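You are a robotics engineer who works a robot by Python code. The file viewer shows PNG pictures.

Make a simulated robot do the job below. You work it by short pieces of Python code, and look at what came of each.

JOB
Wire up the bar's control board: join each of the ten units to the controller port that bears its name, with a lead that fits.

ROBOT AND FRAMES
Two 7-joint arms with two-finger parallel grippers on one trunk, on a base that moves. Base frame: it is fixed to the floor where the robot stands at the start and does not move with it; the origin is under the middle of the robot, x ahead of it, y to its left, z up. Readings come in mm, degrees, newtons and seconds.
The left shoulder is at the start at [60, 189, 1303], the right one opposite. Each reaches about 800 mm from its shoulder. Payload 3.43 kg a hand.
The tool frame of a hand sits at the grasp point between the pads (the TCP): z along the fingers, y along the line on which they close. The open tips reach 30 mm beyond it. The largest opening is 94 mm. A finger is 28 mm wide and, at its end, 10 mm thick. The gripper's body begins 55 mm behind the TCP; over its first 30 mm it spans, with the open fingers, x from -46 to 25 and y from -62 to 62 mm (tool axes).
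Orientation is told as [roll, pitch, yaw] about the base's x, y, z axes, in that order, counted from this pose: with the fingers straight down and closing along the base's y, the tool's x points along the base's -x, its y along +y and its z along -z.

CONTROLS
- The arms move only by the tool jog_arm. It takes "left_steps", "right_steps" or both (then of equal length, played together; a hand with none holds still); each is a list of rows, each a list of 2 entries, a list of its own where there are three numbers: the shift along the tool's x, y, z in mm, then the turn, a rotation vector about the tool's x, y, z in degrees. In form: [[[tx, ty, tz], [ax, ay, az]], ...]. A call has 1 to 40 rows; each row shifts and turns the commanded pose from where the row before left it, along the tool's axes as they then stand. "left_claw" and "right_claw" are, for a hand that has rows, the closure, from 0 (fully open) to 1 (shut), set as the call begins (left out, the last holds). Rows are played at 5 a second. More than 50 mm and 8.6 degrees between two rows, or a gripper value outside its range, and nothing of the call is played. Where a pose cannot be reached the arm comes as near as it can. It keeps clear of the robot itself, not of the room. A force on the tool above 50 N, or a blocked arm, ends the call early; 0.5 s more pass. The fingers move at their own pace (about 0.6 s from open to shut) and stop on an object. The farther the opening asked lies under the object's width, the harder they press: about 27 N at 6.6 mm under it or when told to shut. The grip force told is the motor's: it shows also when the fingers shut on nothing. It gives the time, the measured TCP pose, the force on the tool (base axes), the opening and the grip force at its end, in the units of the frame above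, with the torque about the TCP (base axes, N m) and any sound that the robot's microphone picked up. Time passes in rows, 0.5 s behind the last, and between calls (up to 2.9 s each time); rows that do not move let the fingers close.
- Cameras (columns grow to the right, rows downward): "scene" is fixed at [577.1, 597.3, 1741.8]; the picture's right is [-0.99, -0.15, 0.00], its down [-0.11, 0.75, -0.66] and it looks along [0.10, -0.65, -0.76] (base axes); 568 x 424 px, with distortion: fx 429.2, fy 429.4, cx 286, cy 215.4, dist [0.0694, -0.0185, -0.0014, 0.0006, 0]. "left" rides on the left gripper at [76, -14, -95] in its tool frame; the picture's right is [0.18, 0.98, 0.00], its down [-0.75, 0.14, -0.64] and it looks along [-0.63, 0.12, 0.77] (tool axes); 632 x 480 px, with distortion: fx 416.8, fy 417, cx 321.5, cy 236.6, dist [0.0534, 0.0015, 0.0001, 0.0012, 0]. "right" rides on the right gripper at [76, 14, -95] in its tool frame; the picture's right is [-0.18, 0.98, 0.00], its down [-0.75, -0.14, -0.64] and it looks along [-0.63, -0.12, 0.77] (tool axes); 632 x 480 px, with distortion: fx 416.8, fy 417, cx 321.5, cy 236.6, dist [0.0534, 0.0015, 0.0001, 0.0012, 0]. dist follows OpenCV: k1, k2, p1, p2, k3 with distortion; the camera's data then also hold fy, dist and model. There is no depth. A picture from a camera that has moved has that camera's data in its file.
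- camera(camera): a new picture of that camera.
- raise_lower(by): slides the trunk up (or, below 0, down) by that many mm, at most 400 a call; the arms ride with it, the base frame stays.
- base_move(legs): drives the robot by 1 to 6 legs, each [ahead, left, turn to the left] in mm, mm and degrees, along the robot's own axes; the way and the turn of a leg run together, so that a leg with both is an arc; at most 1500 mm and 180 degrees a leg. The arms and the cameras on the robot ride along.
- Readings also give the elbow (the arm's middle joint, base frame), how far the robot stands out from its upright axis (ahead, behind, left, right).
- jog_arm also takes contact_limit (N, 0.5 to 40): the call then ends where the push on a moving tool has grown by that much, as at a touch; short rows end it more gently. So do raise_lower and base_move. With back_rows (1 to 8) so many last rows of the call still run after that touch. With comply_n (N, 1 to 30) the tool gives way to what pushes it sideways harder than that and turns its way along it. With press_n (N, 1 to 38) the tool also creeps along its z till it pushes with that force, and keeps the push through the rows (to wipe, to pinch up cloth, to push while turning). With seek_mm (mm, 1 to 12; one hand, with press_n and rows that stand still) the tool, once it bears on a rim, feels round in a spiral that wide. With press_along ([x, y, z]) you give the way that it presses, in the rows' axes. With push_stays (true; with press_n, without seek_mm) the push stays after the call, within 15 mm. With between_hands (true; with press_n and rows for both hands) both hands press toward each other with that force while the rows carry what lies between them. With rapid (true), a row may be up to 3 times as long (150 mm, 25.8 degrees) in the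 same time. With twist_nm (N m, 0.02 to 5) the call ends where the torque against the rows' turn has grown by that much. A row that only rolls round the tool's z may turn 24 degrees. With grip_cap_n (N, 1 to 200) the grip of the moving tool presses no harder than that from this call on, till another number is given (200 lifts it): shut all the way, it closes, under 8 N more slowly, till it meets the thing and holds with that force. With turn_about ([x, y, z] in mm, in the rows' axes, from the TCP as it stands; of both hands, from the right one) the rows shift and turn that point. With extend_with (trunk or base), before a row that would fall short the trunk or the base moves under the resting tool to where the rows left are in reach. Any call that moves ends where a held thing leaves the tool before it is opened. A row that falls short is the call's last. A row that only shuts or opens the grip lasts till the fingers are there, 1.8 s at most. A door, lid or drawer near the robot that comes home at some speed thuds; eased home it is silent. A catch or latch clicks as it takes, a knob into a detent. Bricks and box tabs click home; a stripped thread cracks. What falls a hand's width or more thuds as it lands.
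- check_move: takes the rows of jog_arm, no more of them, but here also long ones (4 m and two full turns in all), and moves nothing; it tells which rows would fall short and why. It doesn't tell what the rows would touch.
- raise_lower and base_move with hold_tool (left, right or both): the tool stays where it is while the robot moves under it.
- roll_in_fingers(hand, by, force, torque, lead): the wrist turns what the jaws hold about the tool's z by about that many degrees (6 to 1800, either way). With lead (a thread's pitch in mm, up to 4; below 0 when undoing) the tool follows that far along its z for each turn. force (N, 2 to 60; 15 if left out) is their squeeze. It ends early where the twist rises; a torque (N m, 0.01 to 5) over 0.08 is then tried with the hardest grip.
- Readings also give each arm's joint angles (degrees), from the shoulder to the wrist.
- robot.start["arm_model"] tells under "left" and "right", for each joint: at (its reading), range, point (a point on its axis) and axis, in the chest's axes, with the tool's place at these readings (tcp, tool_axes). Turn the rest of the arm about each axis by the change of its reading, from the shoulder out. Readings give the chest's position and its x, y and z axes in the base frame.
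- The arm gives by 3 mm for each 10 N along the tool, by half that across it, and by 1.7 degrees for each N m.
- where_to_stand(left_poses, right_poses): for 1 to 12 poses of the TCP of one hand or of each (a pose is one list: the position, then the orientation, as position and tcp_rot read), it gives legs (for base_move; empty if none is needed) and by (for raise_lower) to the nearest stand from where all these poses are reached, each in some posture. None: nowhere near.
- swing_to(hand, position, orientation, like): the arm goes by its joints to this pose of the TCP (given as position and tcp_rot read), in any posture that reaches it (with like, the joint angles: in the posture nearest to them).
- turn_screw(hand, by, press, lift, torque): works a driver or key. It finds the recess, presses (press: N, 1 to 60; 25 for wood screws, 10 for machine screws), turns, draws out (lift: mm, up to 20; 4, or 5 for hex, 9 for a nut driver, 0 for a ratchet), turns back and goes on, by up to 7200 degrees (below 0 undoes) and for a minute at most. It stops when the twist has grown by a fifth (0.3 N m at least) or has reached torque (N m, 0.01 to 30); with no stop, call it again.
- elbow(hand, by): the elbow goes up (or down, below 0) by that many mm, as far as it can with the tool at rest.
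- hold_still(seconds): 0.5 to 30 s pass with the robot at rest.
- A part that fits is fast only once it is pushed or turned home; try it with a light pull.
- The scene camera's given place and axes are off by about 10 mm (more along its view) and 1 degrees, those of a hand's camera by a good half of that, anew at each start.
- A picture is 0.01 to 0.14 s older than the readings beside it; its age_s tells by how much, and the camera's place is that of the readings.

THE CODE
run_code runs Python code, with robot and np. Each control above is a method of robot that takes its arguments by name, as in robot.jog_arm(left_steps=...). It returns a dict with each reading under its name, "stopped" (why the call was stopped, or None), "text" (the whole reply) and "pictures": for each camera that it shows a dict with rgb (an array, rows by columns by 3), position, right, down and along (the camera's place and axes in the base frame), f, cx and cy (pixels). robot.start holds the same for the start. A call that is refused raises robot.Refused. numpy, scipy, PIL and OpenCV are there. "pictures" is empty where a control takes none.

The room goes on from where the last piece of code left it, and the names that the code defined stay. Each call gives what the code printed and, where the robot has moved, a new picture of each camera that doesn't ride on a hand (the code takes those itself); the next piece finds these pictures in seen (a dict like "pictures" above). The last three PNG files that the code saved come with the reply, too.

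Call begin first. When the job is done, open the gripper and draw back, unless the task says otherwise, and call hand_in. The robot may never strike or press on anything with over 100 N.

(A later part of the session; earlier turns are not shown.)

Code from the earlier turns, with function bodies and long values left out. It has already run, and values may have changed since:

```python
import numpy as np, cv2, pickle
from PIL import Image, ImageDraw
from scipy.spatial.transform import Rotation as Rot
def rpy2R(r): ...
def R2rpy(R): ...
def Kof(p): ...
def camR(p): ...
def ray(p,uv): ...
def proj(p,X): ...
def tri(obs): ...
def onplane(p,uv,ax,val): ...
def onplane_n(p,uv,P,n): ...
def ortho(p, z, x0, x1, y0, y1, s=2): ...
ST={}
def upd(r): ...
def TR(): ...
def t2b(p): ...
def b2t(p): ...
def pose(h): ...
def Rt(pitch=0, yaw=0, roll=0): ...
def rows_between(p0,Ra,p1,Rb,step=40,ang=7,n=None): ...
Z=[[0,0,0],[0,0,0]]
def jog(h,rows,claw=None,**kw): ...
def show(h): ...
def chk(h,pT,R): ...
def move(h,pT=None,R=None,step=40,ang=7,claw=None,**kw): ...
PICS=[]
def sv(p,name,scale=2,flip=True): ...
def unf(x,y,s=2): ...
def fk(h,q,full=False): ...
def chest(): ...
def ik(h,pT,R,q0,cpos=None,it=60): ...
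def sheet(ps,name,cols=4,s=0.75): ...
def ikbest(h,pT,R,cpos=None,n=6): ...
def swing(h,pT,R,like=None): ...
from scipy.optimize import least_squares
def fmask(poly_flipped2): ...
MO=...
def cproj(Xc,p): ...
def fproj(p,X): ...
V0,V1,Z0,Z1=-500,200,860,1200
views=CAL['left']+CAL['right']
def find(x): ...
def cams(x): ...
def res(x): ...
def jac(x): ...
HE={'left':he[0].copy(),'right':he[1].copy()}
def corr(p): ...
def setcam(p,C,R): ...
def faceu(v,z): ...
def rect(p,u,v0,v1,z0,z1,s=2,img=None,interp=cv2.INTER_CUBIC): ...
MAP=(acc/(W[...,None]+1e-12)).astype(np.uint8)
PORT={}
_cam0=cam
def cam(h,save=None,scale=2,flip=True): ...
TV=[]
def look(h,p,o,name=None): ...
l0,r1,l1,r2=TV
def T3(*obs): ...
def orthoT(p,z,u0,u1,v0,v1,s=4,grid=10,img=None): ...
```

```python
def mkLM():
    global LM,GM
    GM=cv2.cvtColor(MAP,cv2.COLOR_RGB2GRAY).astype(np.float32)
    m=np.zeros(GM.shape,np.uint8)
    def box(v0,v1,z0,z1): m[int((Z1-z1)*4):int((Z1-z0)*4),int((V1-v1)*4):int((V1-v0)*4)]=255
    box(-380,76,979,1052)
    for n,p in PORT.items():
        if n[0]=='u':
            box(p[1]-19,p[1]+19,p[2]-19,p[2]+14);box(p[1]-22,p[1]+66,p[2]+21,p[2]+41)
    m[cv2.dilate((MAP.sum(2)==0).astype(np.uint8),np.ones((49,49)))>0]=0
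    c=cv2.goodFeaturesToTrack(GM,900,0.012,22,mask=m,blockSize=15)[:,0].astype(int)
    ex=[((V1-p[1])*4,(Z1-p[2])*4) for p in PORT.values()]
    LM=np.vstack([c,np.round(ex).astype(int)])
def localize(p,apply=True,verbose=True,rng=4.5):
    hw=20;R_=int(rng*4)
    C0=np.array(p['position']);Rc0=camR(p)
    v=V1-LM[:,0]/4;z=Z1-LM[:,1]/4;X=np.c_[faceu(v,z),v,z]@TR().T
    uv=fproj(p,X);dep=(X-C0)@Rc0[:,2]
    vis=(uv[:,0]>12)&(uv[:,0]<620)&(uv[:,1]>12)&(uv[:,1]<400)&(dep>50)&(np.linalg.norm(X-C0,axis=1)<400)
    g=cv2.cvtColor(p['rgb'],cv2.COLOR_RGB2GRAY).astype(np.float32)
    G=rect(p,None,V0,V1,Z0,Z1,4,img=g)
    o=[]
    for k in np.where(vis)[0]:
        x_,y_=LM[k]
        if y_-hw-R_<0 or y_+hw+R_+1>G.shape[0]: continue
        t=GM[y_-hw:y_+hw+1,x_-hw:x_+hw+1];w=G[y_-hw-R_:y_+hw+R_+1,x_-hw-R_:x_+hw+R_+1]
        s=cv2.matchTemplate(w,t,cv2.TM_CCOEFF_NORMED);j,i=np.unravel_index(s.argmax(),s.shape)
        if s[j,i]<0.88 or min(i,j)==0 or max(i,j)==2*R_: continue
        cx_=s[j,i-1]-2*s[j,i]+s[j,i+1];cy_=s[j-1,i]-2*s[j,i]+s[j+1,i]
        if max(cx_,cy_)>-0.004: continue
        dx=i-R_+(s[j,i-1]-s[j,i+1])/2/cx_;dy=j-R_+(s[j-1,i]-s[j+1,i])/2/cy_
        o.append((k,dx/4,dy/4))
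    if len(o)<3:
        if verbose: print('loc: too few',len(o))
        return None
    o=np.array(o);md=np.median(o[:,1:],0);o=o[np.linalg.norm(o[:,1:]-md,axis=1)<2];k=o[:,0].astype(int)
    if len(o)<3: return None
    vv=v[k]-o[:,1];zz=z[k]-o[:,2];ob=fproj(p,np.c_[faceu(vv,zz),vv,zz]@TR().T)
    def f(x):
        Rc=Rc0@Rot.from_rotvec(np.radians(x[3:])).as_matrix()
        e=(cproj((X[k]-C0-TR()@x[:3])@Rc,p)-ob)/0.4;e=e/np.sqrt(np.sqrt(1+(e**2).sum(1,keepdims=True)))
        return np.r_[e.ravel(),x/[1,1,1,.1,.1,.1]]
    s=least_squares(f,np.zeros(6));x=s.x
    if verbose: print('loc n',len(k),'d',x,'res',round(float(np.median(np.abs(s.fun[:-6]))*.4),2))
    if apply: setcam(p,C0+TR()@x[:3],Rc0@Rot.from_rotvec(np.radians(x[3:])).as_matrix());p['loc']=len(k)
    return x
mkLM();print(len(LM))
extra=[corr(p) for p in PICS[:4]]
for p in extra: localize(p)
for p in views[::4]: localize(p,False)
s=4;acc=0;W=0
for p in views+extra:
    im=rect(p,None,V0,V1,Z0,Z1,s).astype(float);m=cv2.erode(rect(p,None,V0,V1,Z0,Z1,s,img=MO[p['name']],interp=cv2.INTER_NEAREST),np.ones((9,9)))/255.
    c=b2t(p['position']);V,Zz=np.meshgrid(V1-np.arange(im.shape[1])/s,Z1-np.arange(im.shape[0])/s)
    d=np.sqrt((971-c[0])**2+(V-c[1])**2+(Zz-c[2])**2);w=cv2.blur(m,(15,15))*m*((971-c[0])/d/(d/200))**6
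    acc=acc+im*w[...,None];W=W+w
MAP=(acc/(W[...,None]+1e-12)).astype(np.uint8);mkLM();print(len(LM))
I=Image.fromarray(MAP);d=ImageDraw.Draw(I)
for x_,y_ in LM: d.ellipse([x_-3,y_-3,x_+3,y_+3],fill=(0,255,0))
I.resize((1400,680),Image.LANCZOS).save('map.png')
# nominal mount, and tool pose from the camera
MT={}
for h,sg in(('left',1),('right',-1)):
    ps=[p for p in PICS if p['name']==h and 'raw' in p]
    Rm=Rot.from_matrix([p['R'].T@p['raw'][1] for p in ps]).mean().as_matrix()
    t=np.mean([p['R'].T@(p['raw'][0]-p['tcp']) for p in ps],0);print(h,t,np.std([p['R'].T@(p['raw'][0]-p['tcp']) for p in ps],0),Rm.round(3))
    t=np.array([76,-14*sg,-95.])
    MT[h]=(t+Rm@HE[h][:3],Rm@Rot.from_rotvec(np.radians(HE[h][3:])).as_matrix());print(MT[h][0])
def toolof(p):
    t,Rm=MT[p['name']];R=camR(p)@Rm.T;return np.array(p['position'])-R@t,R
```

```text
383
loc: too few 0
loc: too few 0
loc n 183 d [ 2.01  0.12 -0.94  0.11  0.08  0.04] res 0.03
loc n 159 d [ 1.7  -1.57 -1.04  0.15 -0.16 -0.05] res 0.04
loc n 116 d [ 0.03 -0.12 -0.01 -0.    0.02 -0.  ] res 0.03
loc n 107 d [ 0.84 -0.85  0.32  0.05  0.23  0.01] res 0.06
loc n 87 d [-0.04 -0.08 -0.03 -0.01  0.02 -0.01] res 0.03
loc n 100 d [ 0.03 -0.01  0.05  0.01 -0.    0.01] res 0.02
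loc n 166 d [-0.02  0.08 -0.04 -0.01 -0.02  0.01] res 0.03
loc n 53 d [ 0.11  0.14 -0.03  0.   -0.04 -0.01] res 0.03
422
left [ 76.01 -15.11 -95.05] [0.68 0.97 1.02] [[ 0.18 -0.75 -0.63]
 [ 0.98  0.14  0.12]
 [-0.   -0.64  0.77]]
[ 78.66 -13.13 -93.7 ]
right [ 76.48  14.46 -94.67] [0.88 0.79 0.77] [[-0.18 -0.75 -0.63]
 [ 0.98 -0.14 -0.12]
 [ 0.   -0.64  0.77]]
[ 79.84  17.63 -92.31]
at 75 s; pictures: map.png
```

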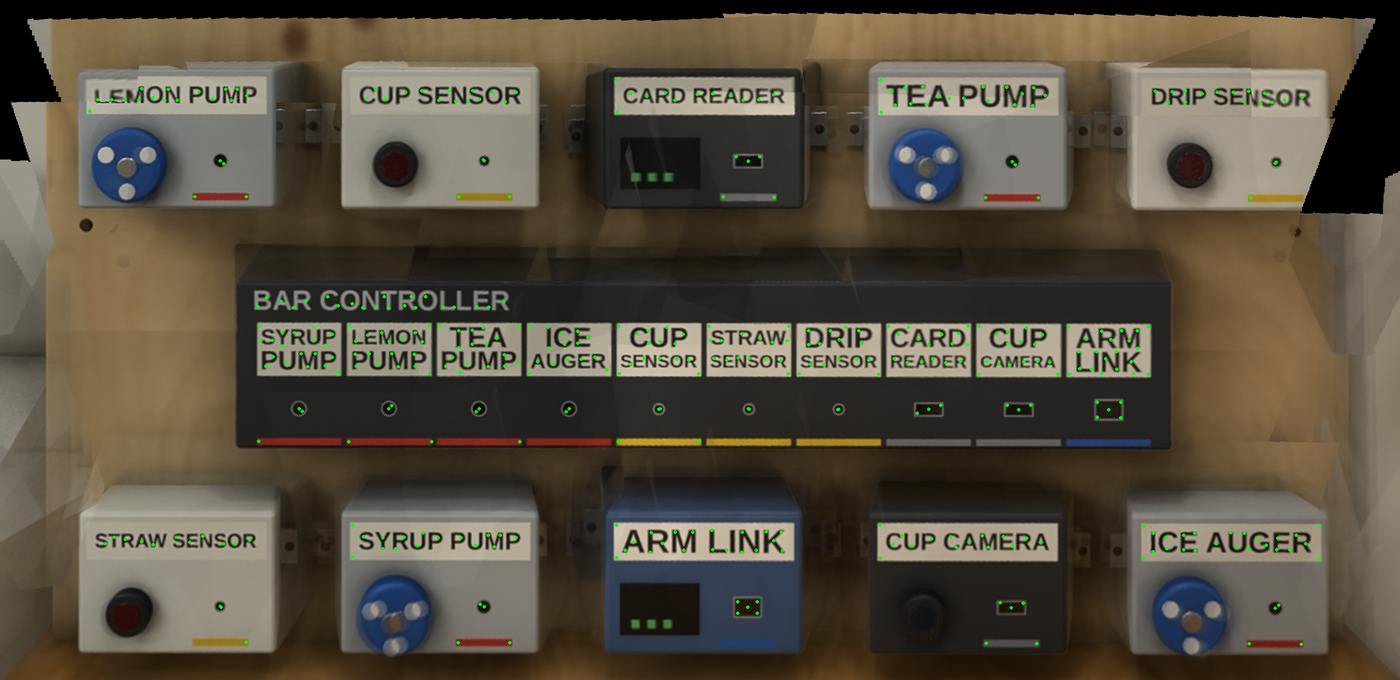

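```python
import inspect
s=4;acc=0;W=0
for p in views+extra[2:]:
    im=rect(p,None,V0,V1,Z0,Z1,s).astype(float);m=cv2.erode(rect(p,None,V0,V1,Z0,Z1,s,img=MO[p['name']],interp=cv2.INTER_NEAREST),np.ones((9,9)))/255.
    c=b2t(p['position']);V,Zz=np.meshgrid(V1-np.arange(im.shape[1])/s,Z1-np.arange(im.shape[0])/s)
    d=np.sqrt((971-c[0])**2+(V-c[1])**2+(Zz-c[2])**2);w=cv2.blur(m,(15,15))*m*((971-c[0])/d/(d/200))**6
    acc=acc+im*w[...,None];W=W+w
MAP=(acc/(W[...,None]+1e-12)).astype(np.uint8);mkLM();print(len(LM))
move('left',[780,30,1100],Rt(10));move('right',[820,-260,1100],Rt(20))
r=upd(robot.raise_lower(by=-110));print(b2t(chest()[0]))
print(chk('right',[895,-150,900],Rt(30)),chk('left',[850,30,950],Rt(30,-85)))
move('right',[895,-150,900],Rt(30),claw=0.68);show('right')
move('left',[850,40,960],Rt(30,-85));show('left')
a=cam('left','l.png');b=cam('right','r.png')
```

```text
407
  off by [ 0.3  -2.53  2.  ] 0.5 | t: 77.2 left_position: [766.4, 149.2, 1102.0] left_tcp_rot: [0.0, -9.7, 8.6] left_force: [0.0, -0.6, 0.1] left_torque: [-0.01, 0.0, -0.02] left_width: 94.1 left_grasp_force: 0.0 left_joint angles: [-1.4, 28.9, 7.6, 100.1, -0.2, 33.6, 1.6] left_elbow: [519.2, 117.3, 1477.6] right_position: [799.5, -1
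  off by [ 2.56  1.95 -1.9 ] 0.4 | t: 78.8 left_position: [766.6, 149.4, 1102.0] left_tcp_rot: [-0.1, -10.2, 8.7] left_force: [0.5, 0.0, -0.7] left_torque: [0.01, 0.04, -0.01] left_width: 94.1 left_grasp_force: 0.1 left_joint angles: [-1.4, 28.7, 7.7, 100.3, -0.2, 33.1, 1.6] left_elbow: [519.2, 117.3, 1477.6] right_position: [852.8, 
[ 275.02 -147.44 1123.8 ]
every row is in reach left hand would fall short: row 13 (row 13: joint 6 at its end (1 is at the shoulder); short by 6.0 mm and 6.0 degrees; another posture of the arm reaches the last pose; with extend_with the robot looks for a place from which the rows are in reach)
  off by [ 3.43  0.21 -0.9 ] 0.2 | t: 82.3 left_position: [765.3, 150.8, 992.2] left_tcp_rot: [-0.1, -10.2, 8.7] left_force: [0.0, -0.2, -0.1] left_torque: [0.02, -0.01, 0.04] left_width: 94.1 left_grasp_force: 0.1 left_joint angles: [-1.4, 28.2, 8.7, 99.9, -0.2, 33.0, 1.5] left_elbow: [521.6, 118.6, 1368.0] right_position: [910.8, -
right T [ 898.43 -149.79  899.1 ] rpyT [  0.2 -29.9  -0.2] F [-0.35  0.36  0.9 ] w 29.7 g 0.0 j [-22.2, 51.7, 16.4, 67.6, -34.2, 19.1, 52.1] t 82.3
  off by [-6.78 -2.04  4.  ] 8.6 | t: 85.8 left_position: [826.9, 169.4, 964.0] left_tcp_rot: [-1.6, -28.2, -66.9] left_force: [-0.1, 0.5, -0.3] left_torque: [0.01, 0.01, -0.01] left_width: 94.1 left_grasp_force: 0.1 left_joint angles: [10.8, 47.9, 9.1, 73.5, 35.2, 54.9, -109.1] left_elbow: [576.0, 183.9, 1294.5] left hand out of rea
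left T [843.22  37.96 964.  ] rpyT [ -1.6 -28.2 -75.9] F [-0.02  0.51 -0.3 ] w 94.1 g 0.1 j [10.8, 47.9, 9.1, 73.5, 35.2, 54.9, -109.1] t 85.8
at 86 s; pictures: scene, l.png, r.png
```

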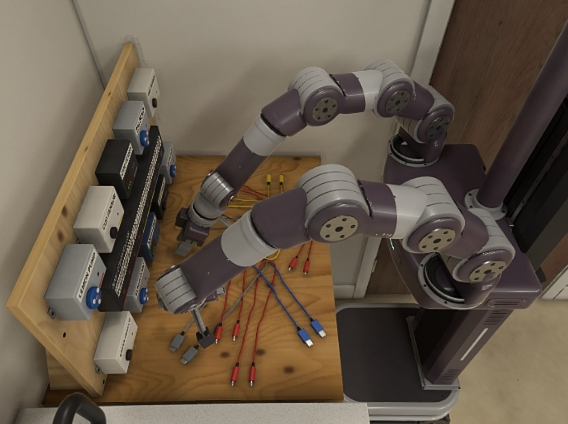

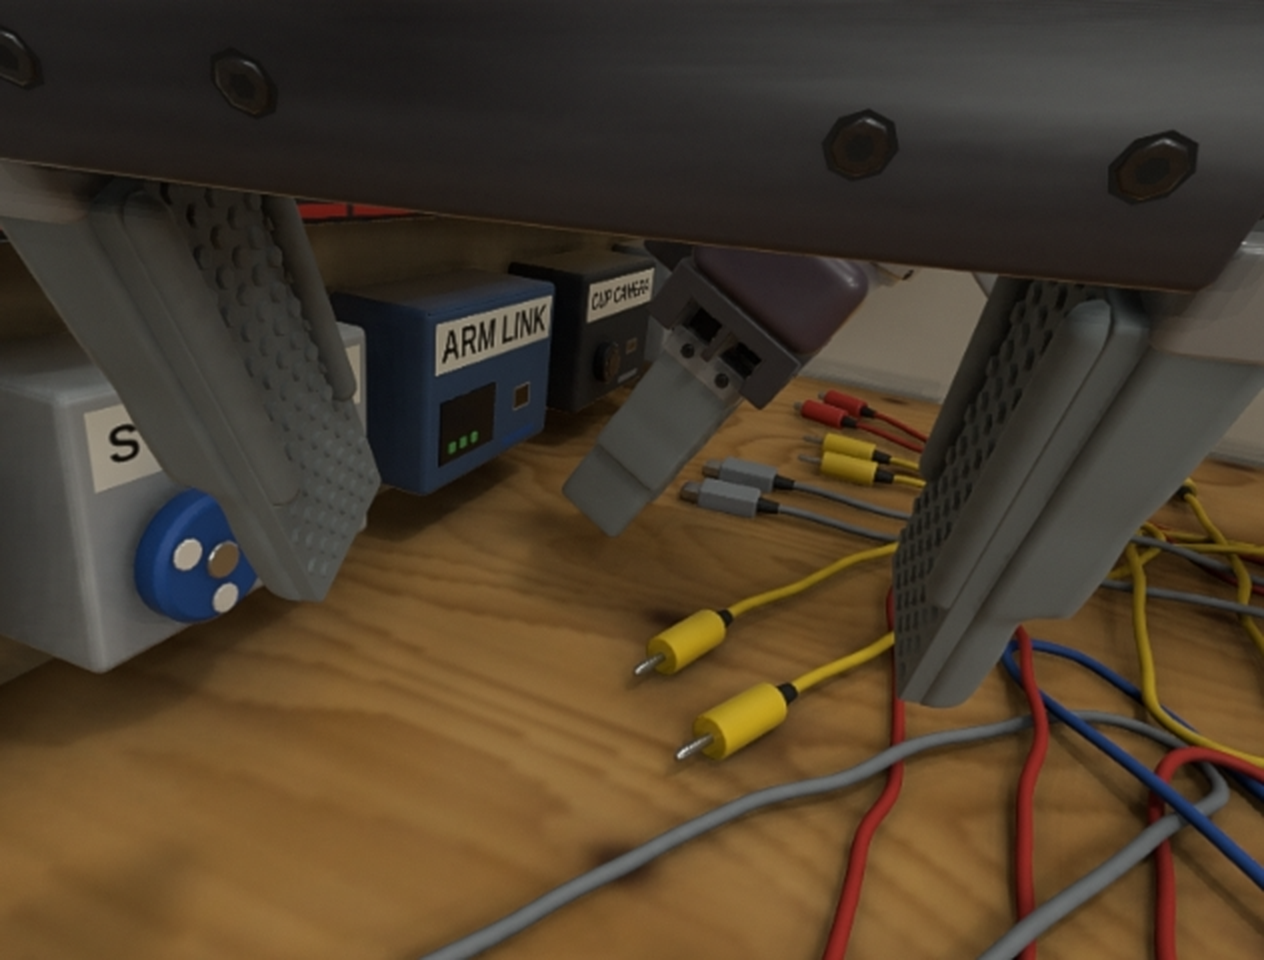

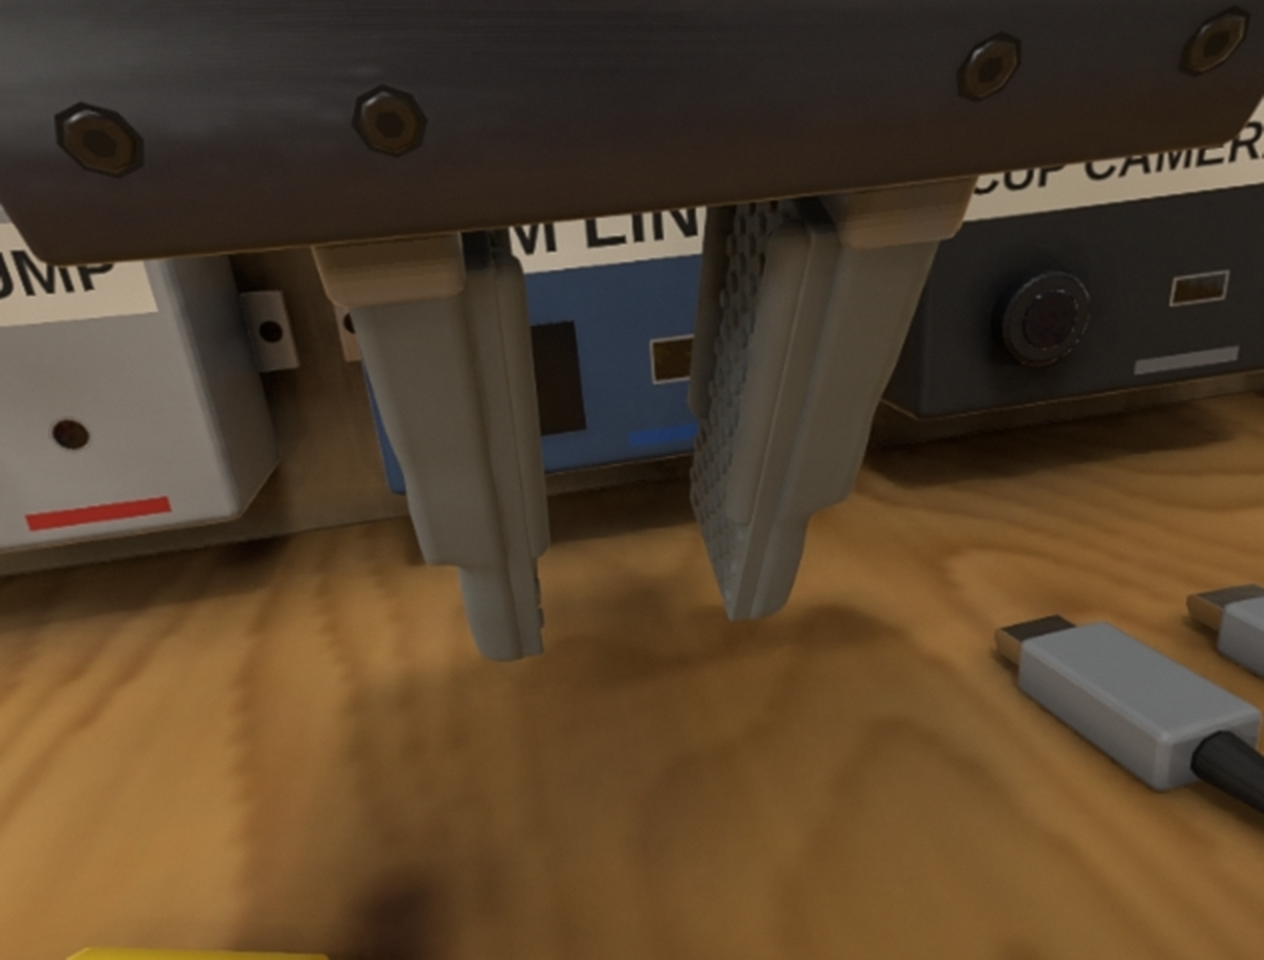

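```python
def rel(h,dT,n=None,step=2,**kw):
    p0,Ra=pose(h);d=t2b(dT)
    if n is None: n=int(max(1,np.ceil(np.linalg.norm(d)/step)))
    return jog(h,[[(Ra.T@d/n).tolist(),[0,0,0]]]*n,**kw)
r=rel('right',[0,0,-25],step=1,contact_limit=3);print(r['text'][-900:]);show('right')
a=cam('left','l.png');b=cam('right')
localize(b);pp,R=toolof(b);print(b2t(pp),R2rpy(TR().T@R))
localize(a)
def toolplane(p,tp,Rr,y=0,x0=-50,x1=60,z0=-60,z1=50,s=8,grid=10):
    # picture p resampled on the tool's plane y=const ; tool -x to the left, z down
    xs=x0+np.arange(int((x1-x0)*s))/s;zs=z0+np.arange(int((z1-z0)*s))/s
    X,Zz=np.meshgrid(xs,zs);Pp=np.stack([X,np.full_like(X,y),Zz],-1).reshape(-1,3)@Rr.T+tp
    uv=fproj(p,Pp).reshape(X.shape+(2,)).astype(np.float32)
    I=Image.fromarray(cv2.remap(p['rgb'],uv[...,0],uv[...,1],cv2.INTER_CUBIC));d=ImageDraw.Draw(I)
    for x in range(int(np.ceil(x0/grid)*grid),x1,grid):
        d.text(((x-x0)*s-5,2),str(x),fill=(0,255,0))
        for z in range(int(np.ceil(z0/grid)*grid),z1,grid):
            d.ellipse([(x-x0)*s-1,(z-z0)*s-1,(x-x0)*s+1,(z-z0)*s+1],fill=(0,255,0));d.text((2,(z-z0)*s-5),str(z),fill=(0,255,0))
    return I
toolplane(a,pp,R,y=20,z0=-80).save('tp.png')
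```

```text
STOPPED: stopped in row 18 (right hand): the force on the tool changed by as much as was asked; the commanded pose now lies on the row's line, as far along as the tool got
left_width: 94.1
left_grasp_force: 0.1
left_joint angles: [10.8, 47.9, 9.1, 73.4, 35.2, 54.9, -109.0]
left_elbow: [578.4, 186.2, 1295.4]
right_position: [908.6, -8.4, 883.3]
right_tcp_rot: [0.2, -29.9, 8.8]
right_force: [0.0, 0.0, 0.0]
right_torque: [-0.01, 0.01, 0.01]
right_width: 29.7
right_grasp_force: 0.1
right_joint angles: [-22.3, 53.8, 18.9, 65.4, -38.3, 17.3, 56.4]
right_elbow: [626.1, -130.6, 1239.5]
right joints allow a turn about the tool's z of: [130.0, -230.0]
trunk travel left (down, up): [-704.0, 286.0]
robot x, y, heading: [292.2, -105.8, 8.6]
stands out: [652.0, 241.0, 343.0, 273.0]
chest position: [294.8, -102.1, 1131.0]
chest axes: [[0.9884, 0.1519, -0.0026], [-0.1519, 0.9884, -0.0008], [0.0024, 0.0012, 1.0]]
stopped in row 18 (right hand): the force on the tool changed by as much as was asked; the commanded pose now lies on the row's line, as far along as the tool got
right T [ 896.1  -150.43  883.3 ] rpyT [  0.2 -29.9  -0.2] F [0. 0. 0.] w 29.7 g 0.1 j [-22.3, 53.8, 18.9, 65.4, -38.3, 17.3, 56.4] t 90.0
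loc n 6 d [ 0.14  0.23 -0.04 -0.   -0.04  0.01] res 0.14
[ 895.22 -148.66  882.65] [  0.13 -29.95  -0.02]
loc n 3 d [-1.52 -1.48 -0.45  0.01 -0.08 -0.  ] res 0.08
at 90 s; pictures: scene, l.png, tp.png
```

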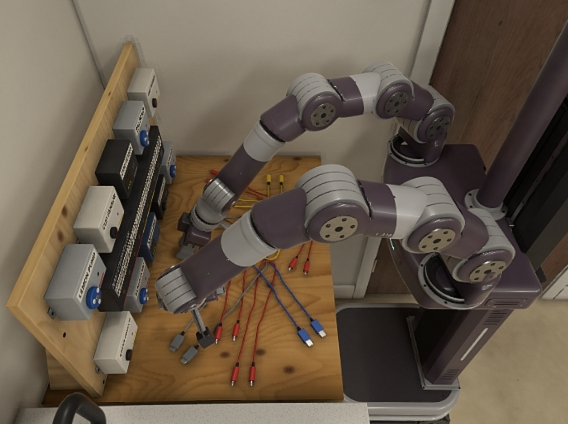

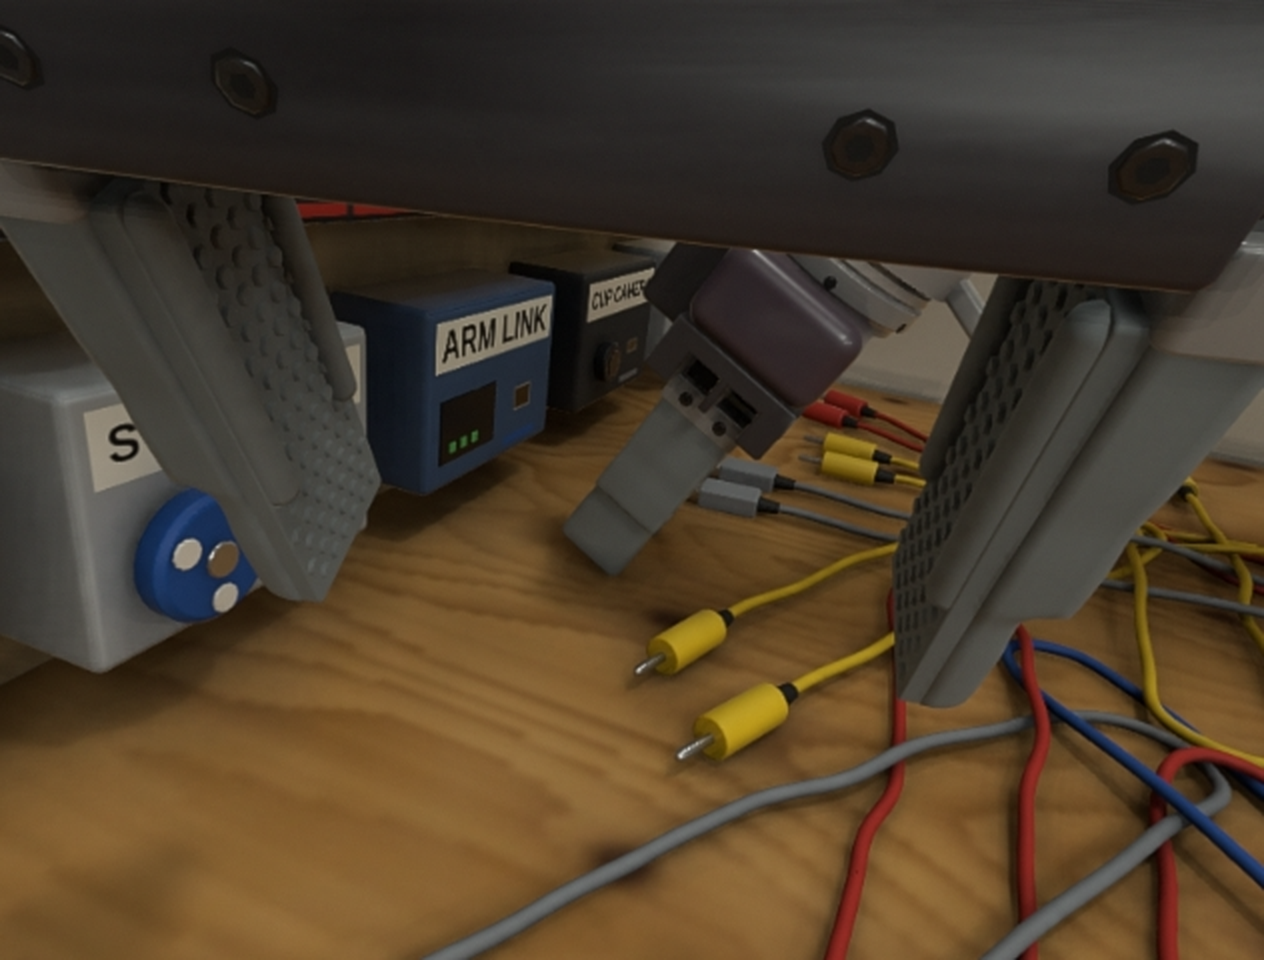

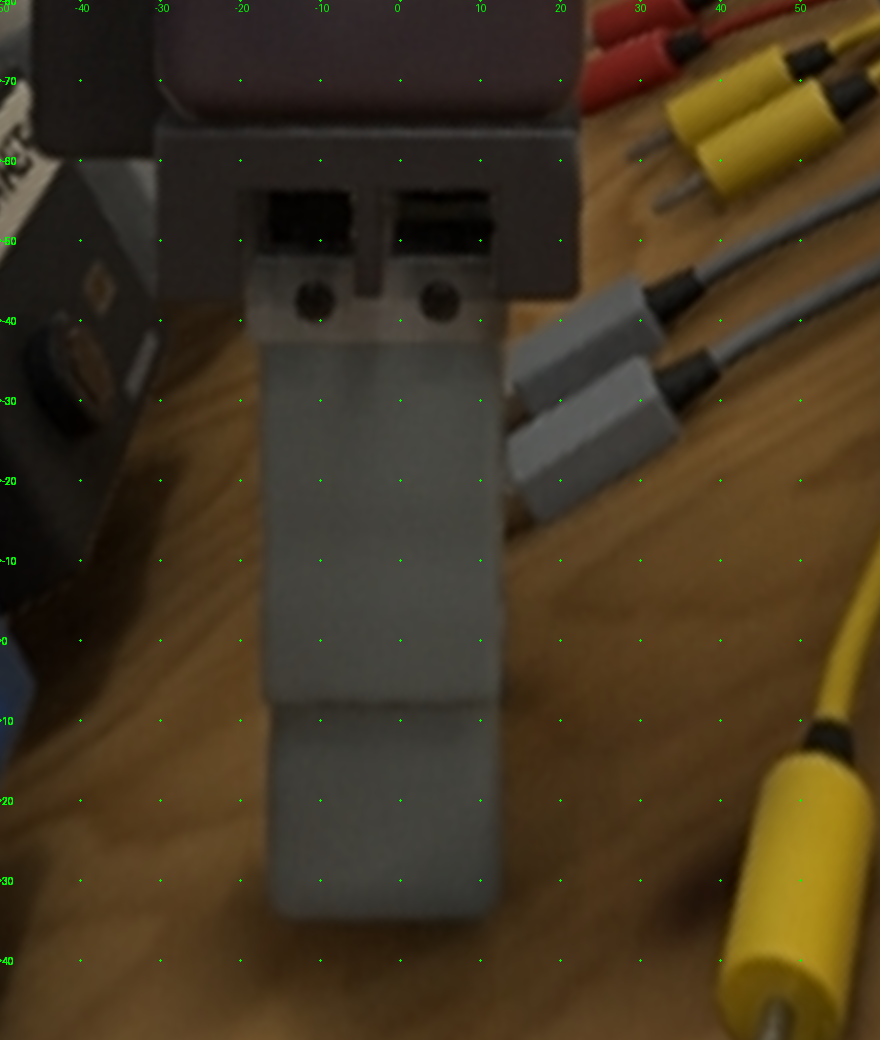

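```python
rel('right',[0,0,50],step=25)
from scipy.optimize import minimize
from scipy.ndimage import map_coordinates
TZ=850.0
DIM={'red':dict(L=28,w=12,h=12,tl=9.5,tw=5.5,th=5.5,rd=True),'yel':dict(L=28,w=12,h=12,tl=14,tw=3.5,th=3.5,rd=True),
     'gray':dict(L=28,w=16,h=12,tl=12,tw=12,th=4.5,rd=False),'blue':dict(L=28,w=16,h=12,tl=12,tw=11.7,th=8,rd=False)}
def section(w,h,rd,r=1.2):
    if rd:
        t=np.linspace(0,2*np.pi,24,endpoint=False);return np.c_[w/2*np.cos(t),h/2*np.sin(t)]
    o=[]
    for k,(sx,sy) in enumerate(((1,1),(-1,1),(-1,-1),(1,-1))):
        for t in np.radians([0,45,90])+k*np.pi/2: o.append((sx*(w/2-r)+r*np.cos(t),sy*(h/2-r)+r*np.sin(t)))
    return np.array(o)
def bodypts(D):
    o=[]
    for a_,sh in((0,1.6),(-.8,0),(-D['L']+.8,0),(-D['L'],1.6)):
        s_=section(D['w']-sh,D['h']-sh,D['rd']);o.append(np.c_[np.full(len(s_),a_),s_])
    return np.vstack(o)
def tippts(D):
    s_=section(D['tw'],D['th'],D['rd'],.2);e=D['tl']-(D['tw']/2 if D['rd'] else 0)
    o=[np.c_[np.full(len(s_),a_),s_] for a_ in(0,e)]
    if D['rd']: o+=[np.c_[np.full(len(s_),e+D['tw']/2*.7),s_*.7],[[D['tl'],0,0]]]
    return np.vstack(o)
def lik(p,kind):
    key='lik'+kind
    if key not in p:
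        f=cv2.GaussianBlur(p['rgb'].astype(np.float32),(0,0),.5)+2;r,g,b_=f[...,0],f[...,1],f[...,2]
        if kind=='red': L=(0.62-g/r)/0.28
        elif kind=='yel': L=np.minimum(((g-b_)/r-0.44)/0.18,(g/r-0.62)/.1)
        elif kind=='gray': L=(b_/r-0.45)/0.45
        else: L=(b_/r-0.7)/1.3
        p[key]=np.clip(L,0,1)
    return p[key]
def hull(p,Xb):
    uv=fproj(p,Xb);h_=cv2.convexHull(uv.astype(np.float32),returnPoints=False)[:,0];return uv[h_]
def edgescore(p,L,Xb,dl):
    H=hull(p,Xb);E=np.roll(H,-1,0)-H;ln=np.linalg.norm(E,axis=1)+1e-9;cs=np.r_[0,np.cumsum(ln)]
    t=np.linspace(0,cs[-1],160,endpoint=False);i=np.searchsorted(cs,t,'right')-1
    Q=H[i]+E[i]*((t-cs[i])/ln[i])[:,None];N=np.c_[E[i,1],-E[i,0]]/ln[i][:,None]
    N*=np.sign(((Q-H.mean(0))*N).sum(1))[:,None];s=0
    for k in(.35,.7,1):
        A=Q-N*dl*k;B=Q+N*dl*k
        s+=np.mean(map_coordinates(L,A.T[::-1],order=1)-map_coordinates(L,B.T[::-1],order=1))/3
    return s
def plugR(yaw,pitch=0,roll=0): return TR()@Rot.from_euler('ZYX',[yaw,-pitch,roll],degrees=True).as_matrix()
def nm(f,x0,st):
    x0=np.array(x0,float);return minimize(f,x0,method='Nelder-Mead',options=dict(initial_simplex=np.vstack([x0,x0+np.diag(st)]),xatol=.02,fatol=1e-4,maxfev=900))
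def fittable(ps,kind,c,yaw,scales=(12,6,3,2),D=None):
    # c: body centre (u,v); returns centre,yaw,score
    D=D or DIM[kind];B=bodypts(D)+[D['L']/2,0,0];x=np.r_[c,yaw]
    for dl in scales:
        f=lambda x:-np.mean([edgescore(p,lik(p,kind),B@plugR(x[2]).T+t2b([x[0],x[1],TZ+D['h']/2]),dl) for p in ps])
        s=nm(f,x,[dl/3,dl/3,dl]);x=s.x
    return x,-s.fun
def overlay(p,kind,S,Rp,half=70,zoom=4,D=None,extra=None):
    D=D or DIM[kind];c=fproj(p,S+Rp@[-8,0,0]);x0,y0=int(c[0])-half,int(c[1])-half
    I=Image.fromarray(p['rgb']).crop((x0,y0,x0+2*half,y0+2*half)).resize((2*half*zoom,)*2,Image.BICUBIC)
    I=I.point(lambda v:255*(v/255)**.75);d=ImageDraw.Draw(I)
    for Xb,col in((bodypts(D),(0,255,0)),(tippts(D),(0,255,255))):
        H=(hull(p,Xb@Rp.T+S)-[x0,y0]+.5)*zoom;d.line([tuple(q) for q in np.vstack([H,H[:1]])],fill=col)
    if extra is not None:
        for q in np.atleast_2d((fproj(p,extra)-[x0,y0]+.5)*zoom): d.ellipse([q[0]-2,q[1]-2,q[0]+2,q[1]+2],fill=(255,0,255))
    return I.rotate(180) if p['name']!='scene' else I
def tableS(kind,x):
    D=DIM[kind];Rp=plugR(x[2]);return t2b([x[0],x[1],TZ+D['h']/2])+Rp@[D['L']/2,0,0],Rp
def tile(ims,name,cols=3):
    w=max(i.width for i in ims);h=max(i.height for i in ims);cols=min(cols,len(ims));I=Image.new('RGB',(w*cols,h*((len(ims)+cols-1)//cols)))
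    for k,i in enumerate(ims): I.paste(i,(k%cols*w,k//cols*h))
    I.save(name)
ims=[]
for p,kind,c,yw in((r2,'gray',(878,-254),0),(b,'gray',(878,-220),5),(r2,'yel',(700,-400),-90),(r2,'red',(863,-390),-23),(l0,'blue',(616,80),121),(l0,'red',(765,68),84),(r2,'yel',(834,-297),0),(a,'yel',(860,-95),72),(l0,'red',(636,-108),62)):
    x,s=fittable([p],kind,c,yw);print(kind,x,s);ims.append(overlay(p,kind,*tableS(kind,x),half=70,zoom=4))
tile(ims,'fit.png')
```

```text
gray [ 879.22 -254.47    1.44] 0.5981842279434204
gray [ 879.61 -219.62    5.78] 0.34444737434387207
yel [ 698.96 -400.12  -89.72] 0.414911687374115
red [ 862.87 -390.19  -20.9 ] 0.5390369892120361
blue [617.04  81.77 122.38] 0.6790410876274109
red [765.2   68.05  80.76] 0.7134791612625122
yel [ 834.44 -295.79   -0.6 ] 0.43015751242637634
yel [858.68 -86.61  70.1 ] 0.5472989082336426
red [ 635.81 -107.84   62.97] 0.7181847095489502
at 91 s; pictures: scene, fit.png
```

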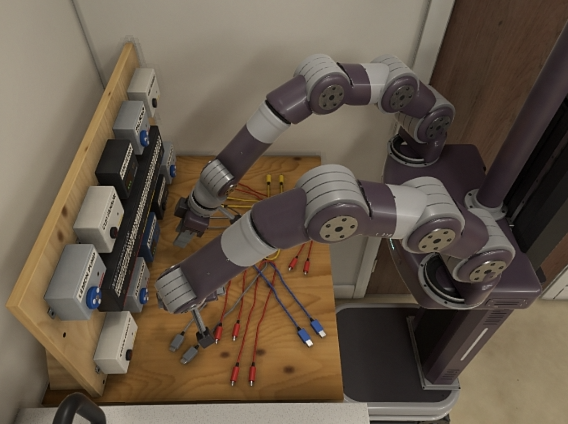

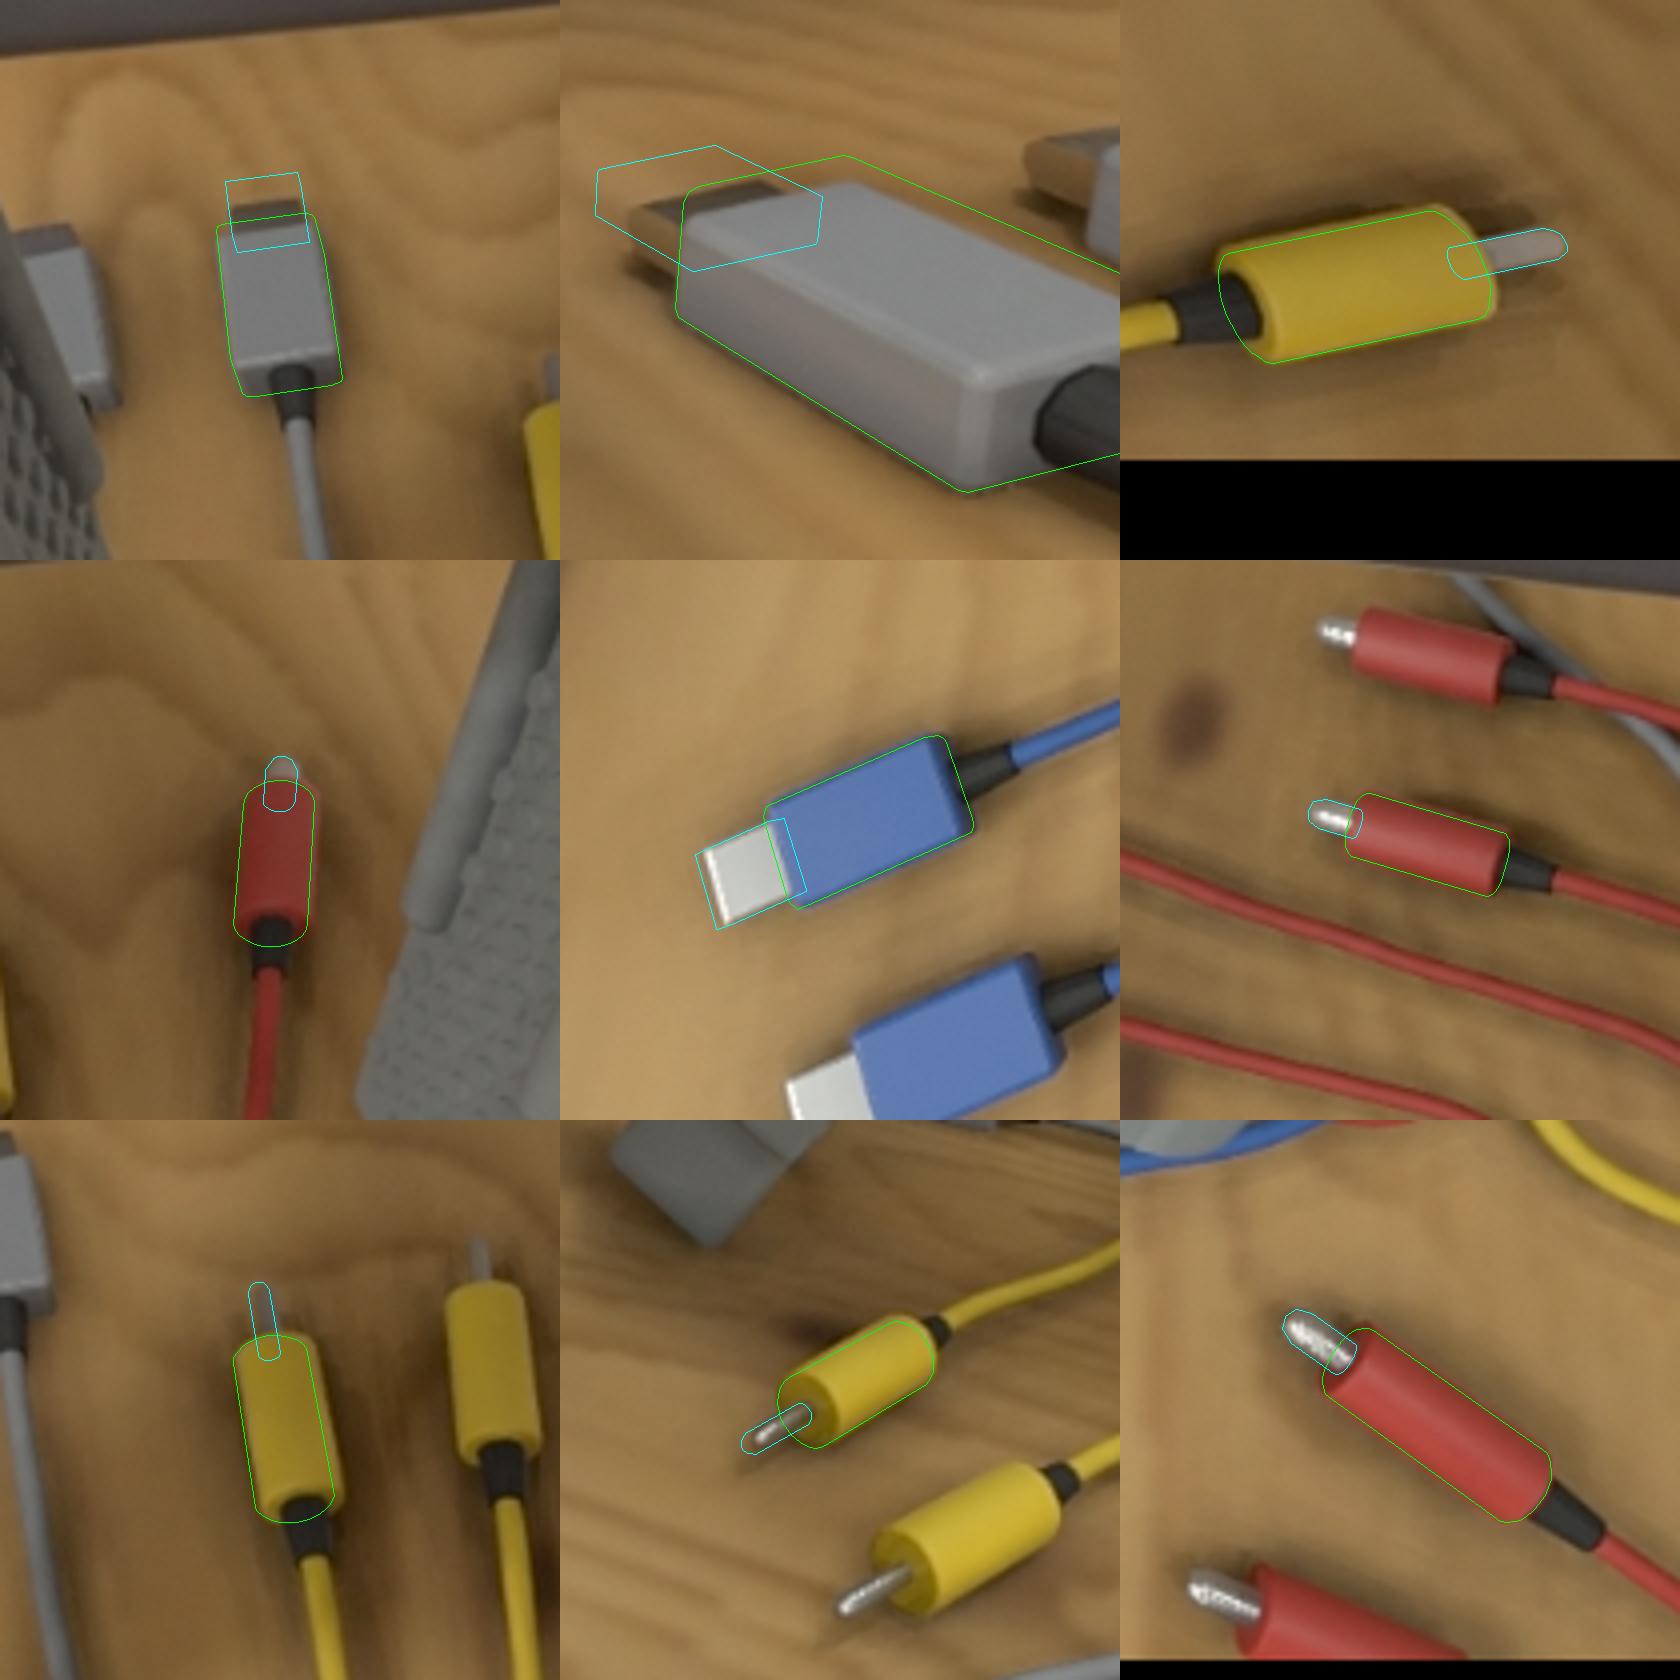

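```python
def fitdims(ps,kind,c,yw):
    D=dict(DIM[kind]);x0,_=fittable(ps[:1],kind,c,yw)
    def f(x,dl):
        D.update(L=x[3],w=x[4],h=x[4] if D['rd'] else x[5]);B=bodypts(D)+[D['L']/2,0,0]
        return -edgescore(p,lik(p,kind),B@plugR(x[2]).T+t2b([x[0],x[1],TZ+D['h']/2]),dl)
    for p in ps:
        x=np.r_[x0,28,DIM[kind]['w'],10 if kind=='gray' else 12]
        for dl in (8,4,2.5,2): x=nm(lambda x:f(x,dl),x,[1,1,3,1,1,1]).x
        print(kind,x,-f(x,2))
fitdims([b,r2,a,views[16],views[19]],'gray',(879,-220),5)
fitdims([r2,a,views[18],views[19]],'gray',(879,-254),1)
fitdims([r2,r1],'yel',(699,-400),-90);fitdims([a,l1],'yel',(859,-87),70);fitdims([l0],'red',(636,-108),62);fitdims([r2,views[19]],'red',(863,-390),-21);fitdims([l0],'blue',(617,82),122);fitdims([l0],'blue',(587,60),122)
```

```text
gray [ 879.58 -219.67    6.69   27.38   16.2    10.03] 0.684204
gray [ 879.24 -222.71    6.24   25.52    7.17   16.66] 0.39597642
gray [ 880.26 -218.07    4.54   27.4    14.92   10.  ] 0.43695915
gray [ 875.82 -216.91    5.62   28.     16.     10.  ] 0.0
gray [ 881.51 -218.64    6.49   31.72   14.63   10.66] 0.5888013
gray [ 878.42 -254.53    1.66   25.46   16.24   12.21] 0.65597296
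gray [ 880.43 -254.71    0.78   27.44   14.89    9.31] 0.43774605
gray [ 879.79 -255.82    2.54   27.73   15.97   10.13] 0.6720134
gray [ 880.07 -255.14    2.58   28.3    15.74    9.43] 0.6501101
yel [ 698.95 -401.72  -89.09   24.9    11.78   17.33] 0.44788724
yel [ 699.15 -402.29  -90.58   26.34   11.85   16.84] 0.54663056
yel [858.37 -87.89  71.86  29.3   13.26  15.54] 0.57945895
yel [857.16 -87.66  72.24  28.43  13.43  16.97] 0.7077296
red [ 635.25 -108.87   63.09   25.4    12.58   24.41] 0.7612995
red [ 865.27 -391.04  -22.52   21.95   12.67   16.26] 0.58695
red [ 862.93 -392.3   -21.03   28.2    13.14   14.31] 0.5984354
blue [617.22  81.39 122.16  25.71  16.48  13.48] 0.8041314
blue [587.83  60.61 121.36  26.37  16.45  11.76] 0.79446805
at 91 s; pictures: none, as the robot has not moved
```

```python
DIM['gray'].update(h=10,tl=10);DIM['yel'].update(w=13,h=13);DIM['red'].update(w=12.8,h=12.8);DIM['blue'].update(h=12.5,L=27)
def go(h,pT,R,**kw):
    t=chk(h,pT,R)
    if 'every row' not in t: raise RuntimeError(t)
    p0,Ra=pose(h);rows=rows_between(p0,Ra,t2b(pT),R,kw.pop('step',40),kw.pop('ang',7))
    for i in range(0,len(rows),40):
        r=jog(h,rows[i:i+40],**kw)
        if r['stopped']: raise RuntimeError(r['stopped'])
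    return r
def gofrom(h,cur,pT,R,step=10,ang=3,**kw):
    return jog(h,rows_between(cur[0],cur[1],t2b(pT),R,step,ang),**kw)
def grasp_pose(kind,x,th,back=1.5):
    D=DIM[kind];t=np.radians(th);ax=np.array([np.cos(np.radians(x[2])),np.sin(np.radians(x[2])),0])
    a_=D['L']/2-back-28*np.cos(t)+14*np.cos(t)-30*np.sin(t)
    return np.array([x[0],x[1],TZ+14*np.sin(t)+30*np.cos(t)])+ax*a_,Rt(th,x[2])
def clawfor(w): return float(np.clip(1-w/94.,0,1))
def hover(h,kind,x,th,up=28,w=None):
    g,R=grasp_pose(kind,x,th);w=w or DIM[kind]['w']+14
    go(h,g+[0,0,up],R,claw=clawfor(w));jog(h,[Z]);p=cam(h)
    x,s=fittable([p],kind,x[:2],x[2]);print('fit',x,round(s,2))
    return p,x
kind='gray';th=26
go('right',[860,-255,940],Rt(th))
p,x=hover('right',kind,[879.6,-254.8,1.7],th)
sv(p,'r.png');overlay(p,kind,*tableS(kind,x),half=90).save('fit.png');show('right')
```

```text
fit [ 880.09 -256.      2.9 ] 0.56
right T [ 867.18 -253.78  909.4 ] rpyT [ -0.2 -25.9   1.7] F [-0.62 -0.71 -0.3 ] w 29.7 g 0.0 j [-10.4, 43.2, 17.8, 83.3, -21.5, 10.6, 28.8] t 93.6
at 94 s; pictures: scene, r.png, fit.png
```

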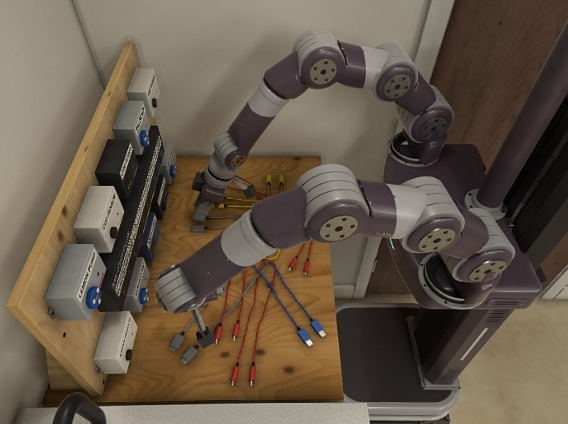

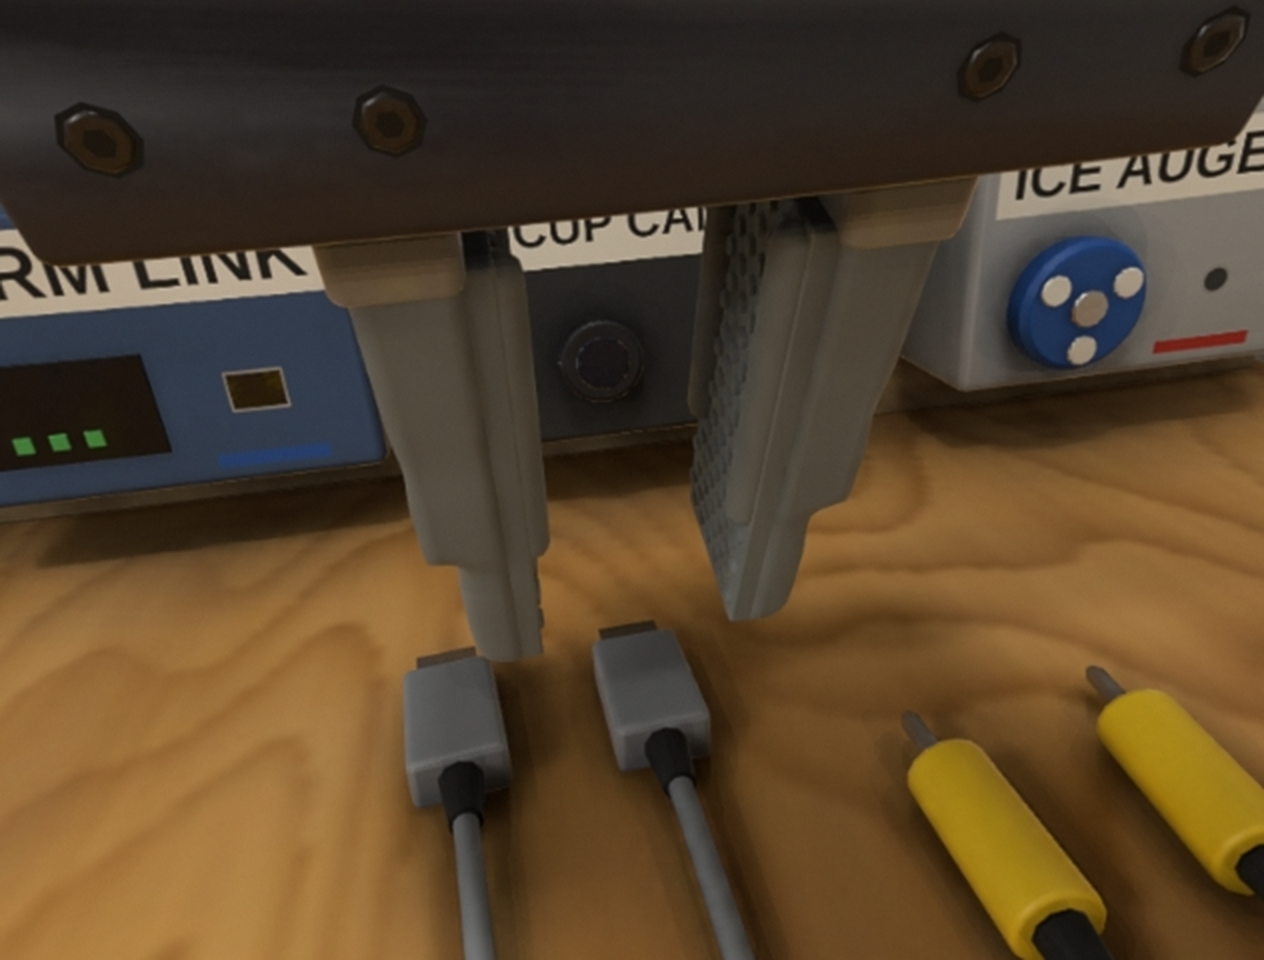

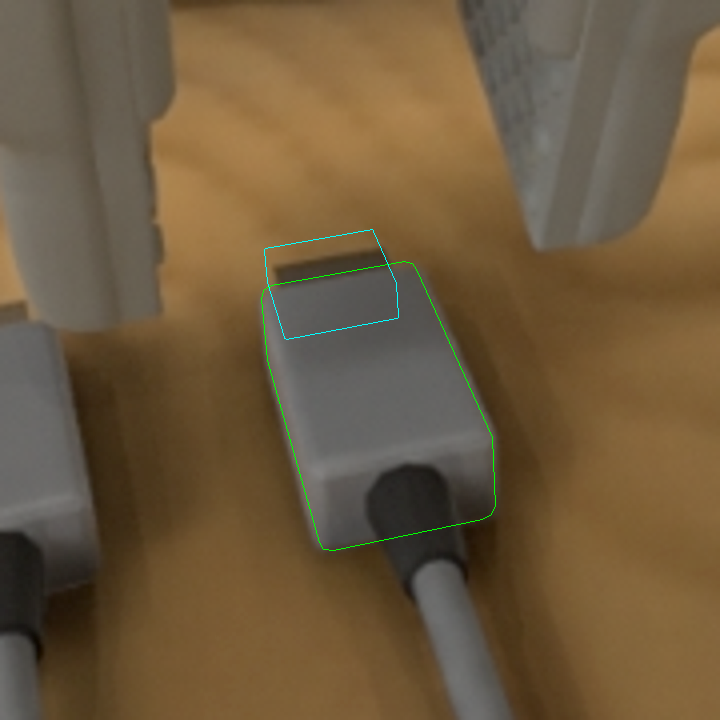

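```python
DIM['gray'].update(tl=8)
def descend(h,kind,p,x,th,back=1.5):
    g,R=grasp_pose(kind,x,th,back);cur=toolof(p)
    gofrom(h,cur,g+[0,0,14],R,step=12,ang=4)
    r=rel(h,[0,0,-10],step=4,contact_limit=4)
    if not r['stopped']:
        p0,Ra=pose(h);r=upd(robot.jog_arm(**{h+'_steps':[[(Ra.T@[0,0,-.8]).tolist(),[0,0,0]]]*12},contact_limit=2.5))
        if not r['stopped']: print('no touch!')
    q=cam(h);tp,Rr=toolof(q);print('touch at',b2t(tp),'want',g,'reading',b2t(pose(h)[0]),'F',b2t(ST[h+'_force']))
    return q
q=descend('right',kind,p,x,th)
localize(q);x2,s=fittable([q],kind,x[:2],x[2],scales=(6,3,2));print(x2,s)
tp,Rr=toolof(q);S,Rp=tableS(kind,x2);print('tcp',b2t(tp),'shoulder in tool',Rr.T@(S-tp),Rr.T@Rp[:,0])
im1=overlay(q,kind,S,Rp,half=90)
r=jog('right',[Z]*5,claw=1);show('right')
q2=cam('right','r.png');localize(q2);im2=overlay(q2,kind,S,Rp,half=90);tile([im1,im2],'fit.png');print(b2t(toolof(q2)[0]))
```

```text
STOPPED: stopped in row 3 (right hand): the force on the tool changed by as much as was asked; the commanded pose now lies on the row's line, as far along as the tool got
touch at [ 869.06 -254.93  892.54] want [ 866.87 -256.67  883.1 ] reading [ 869.64 -255.49  893.6 ] F [-0.16 -0.38 -1.1 ]
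loc n 6 d [-0.86  0.35 -0.42  0.01 -0.02 -0.11] res 0.06
[ 879.52 -256.03    2.33] 0.47979873418807983
tcp [ 868.18 -254.62  892.1 ] shoulder in tool [-6.65 -2.42 44.36] [-0.9  -0.01  0.43]
right T [ 869.22 -254.92  892.9 ] rpyT [  0.3 -25.8   3. ] F [ 0.66 -0.31  0.6 ] w 15.8 g 26.7 j [-9.8, 46.5, 16.3, 83.0, -16.5, 8.8, 22.2] t 97.1
loc n 5 d [-1.01  0.21  0.89 -0.03 -0.02 -0.03] res 0.05
[ 868.37 -255.25  892.1 ]
at 97 s; pictures: scene, r.png, fit.png
```

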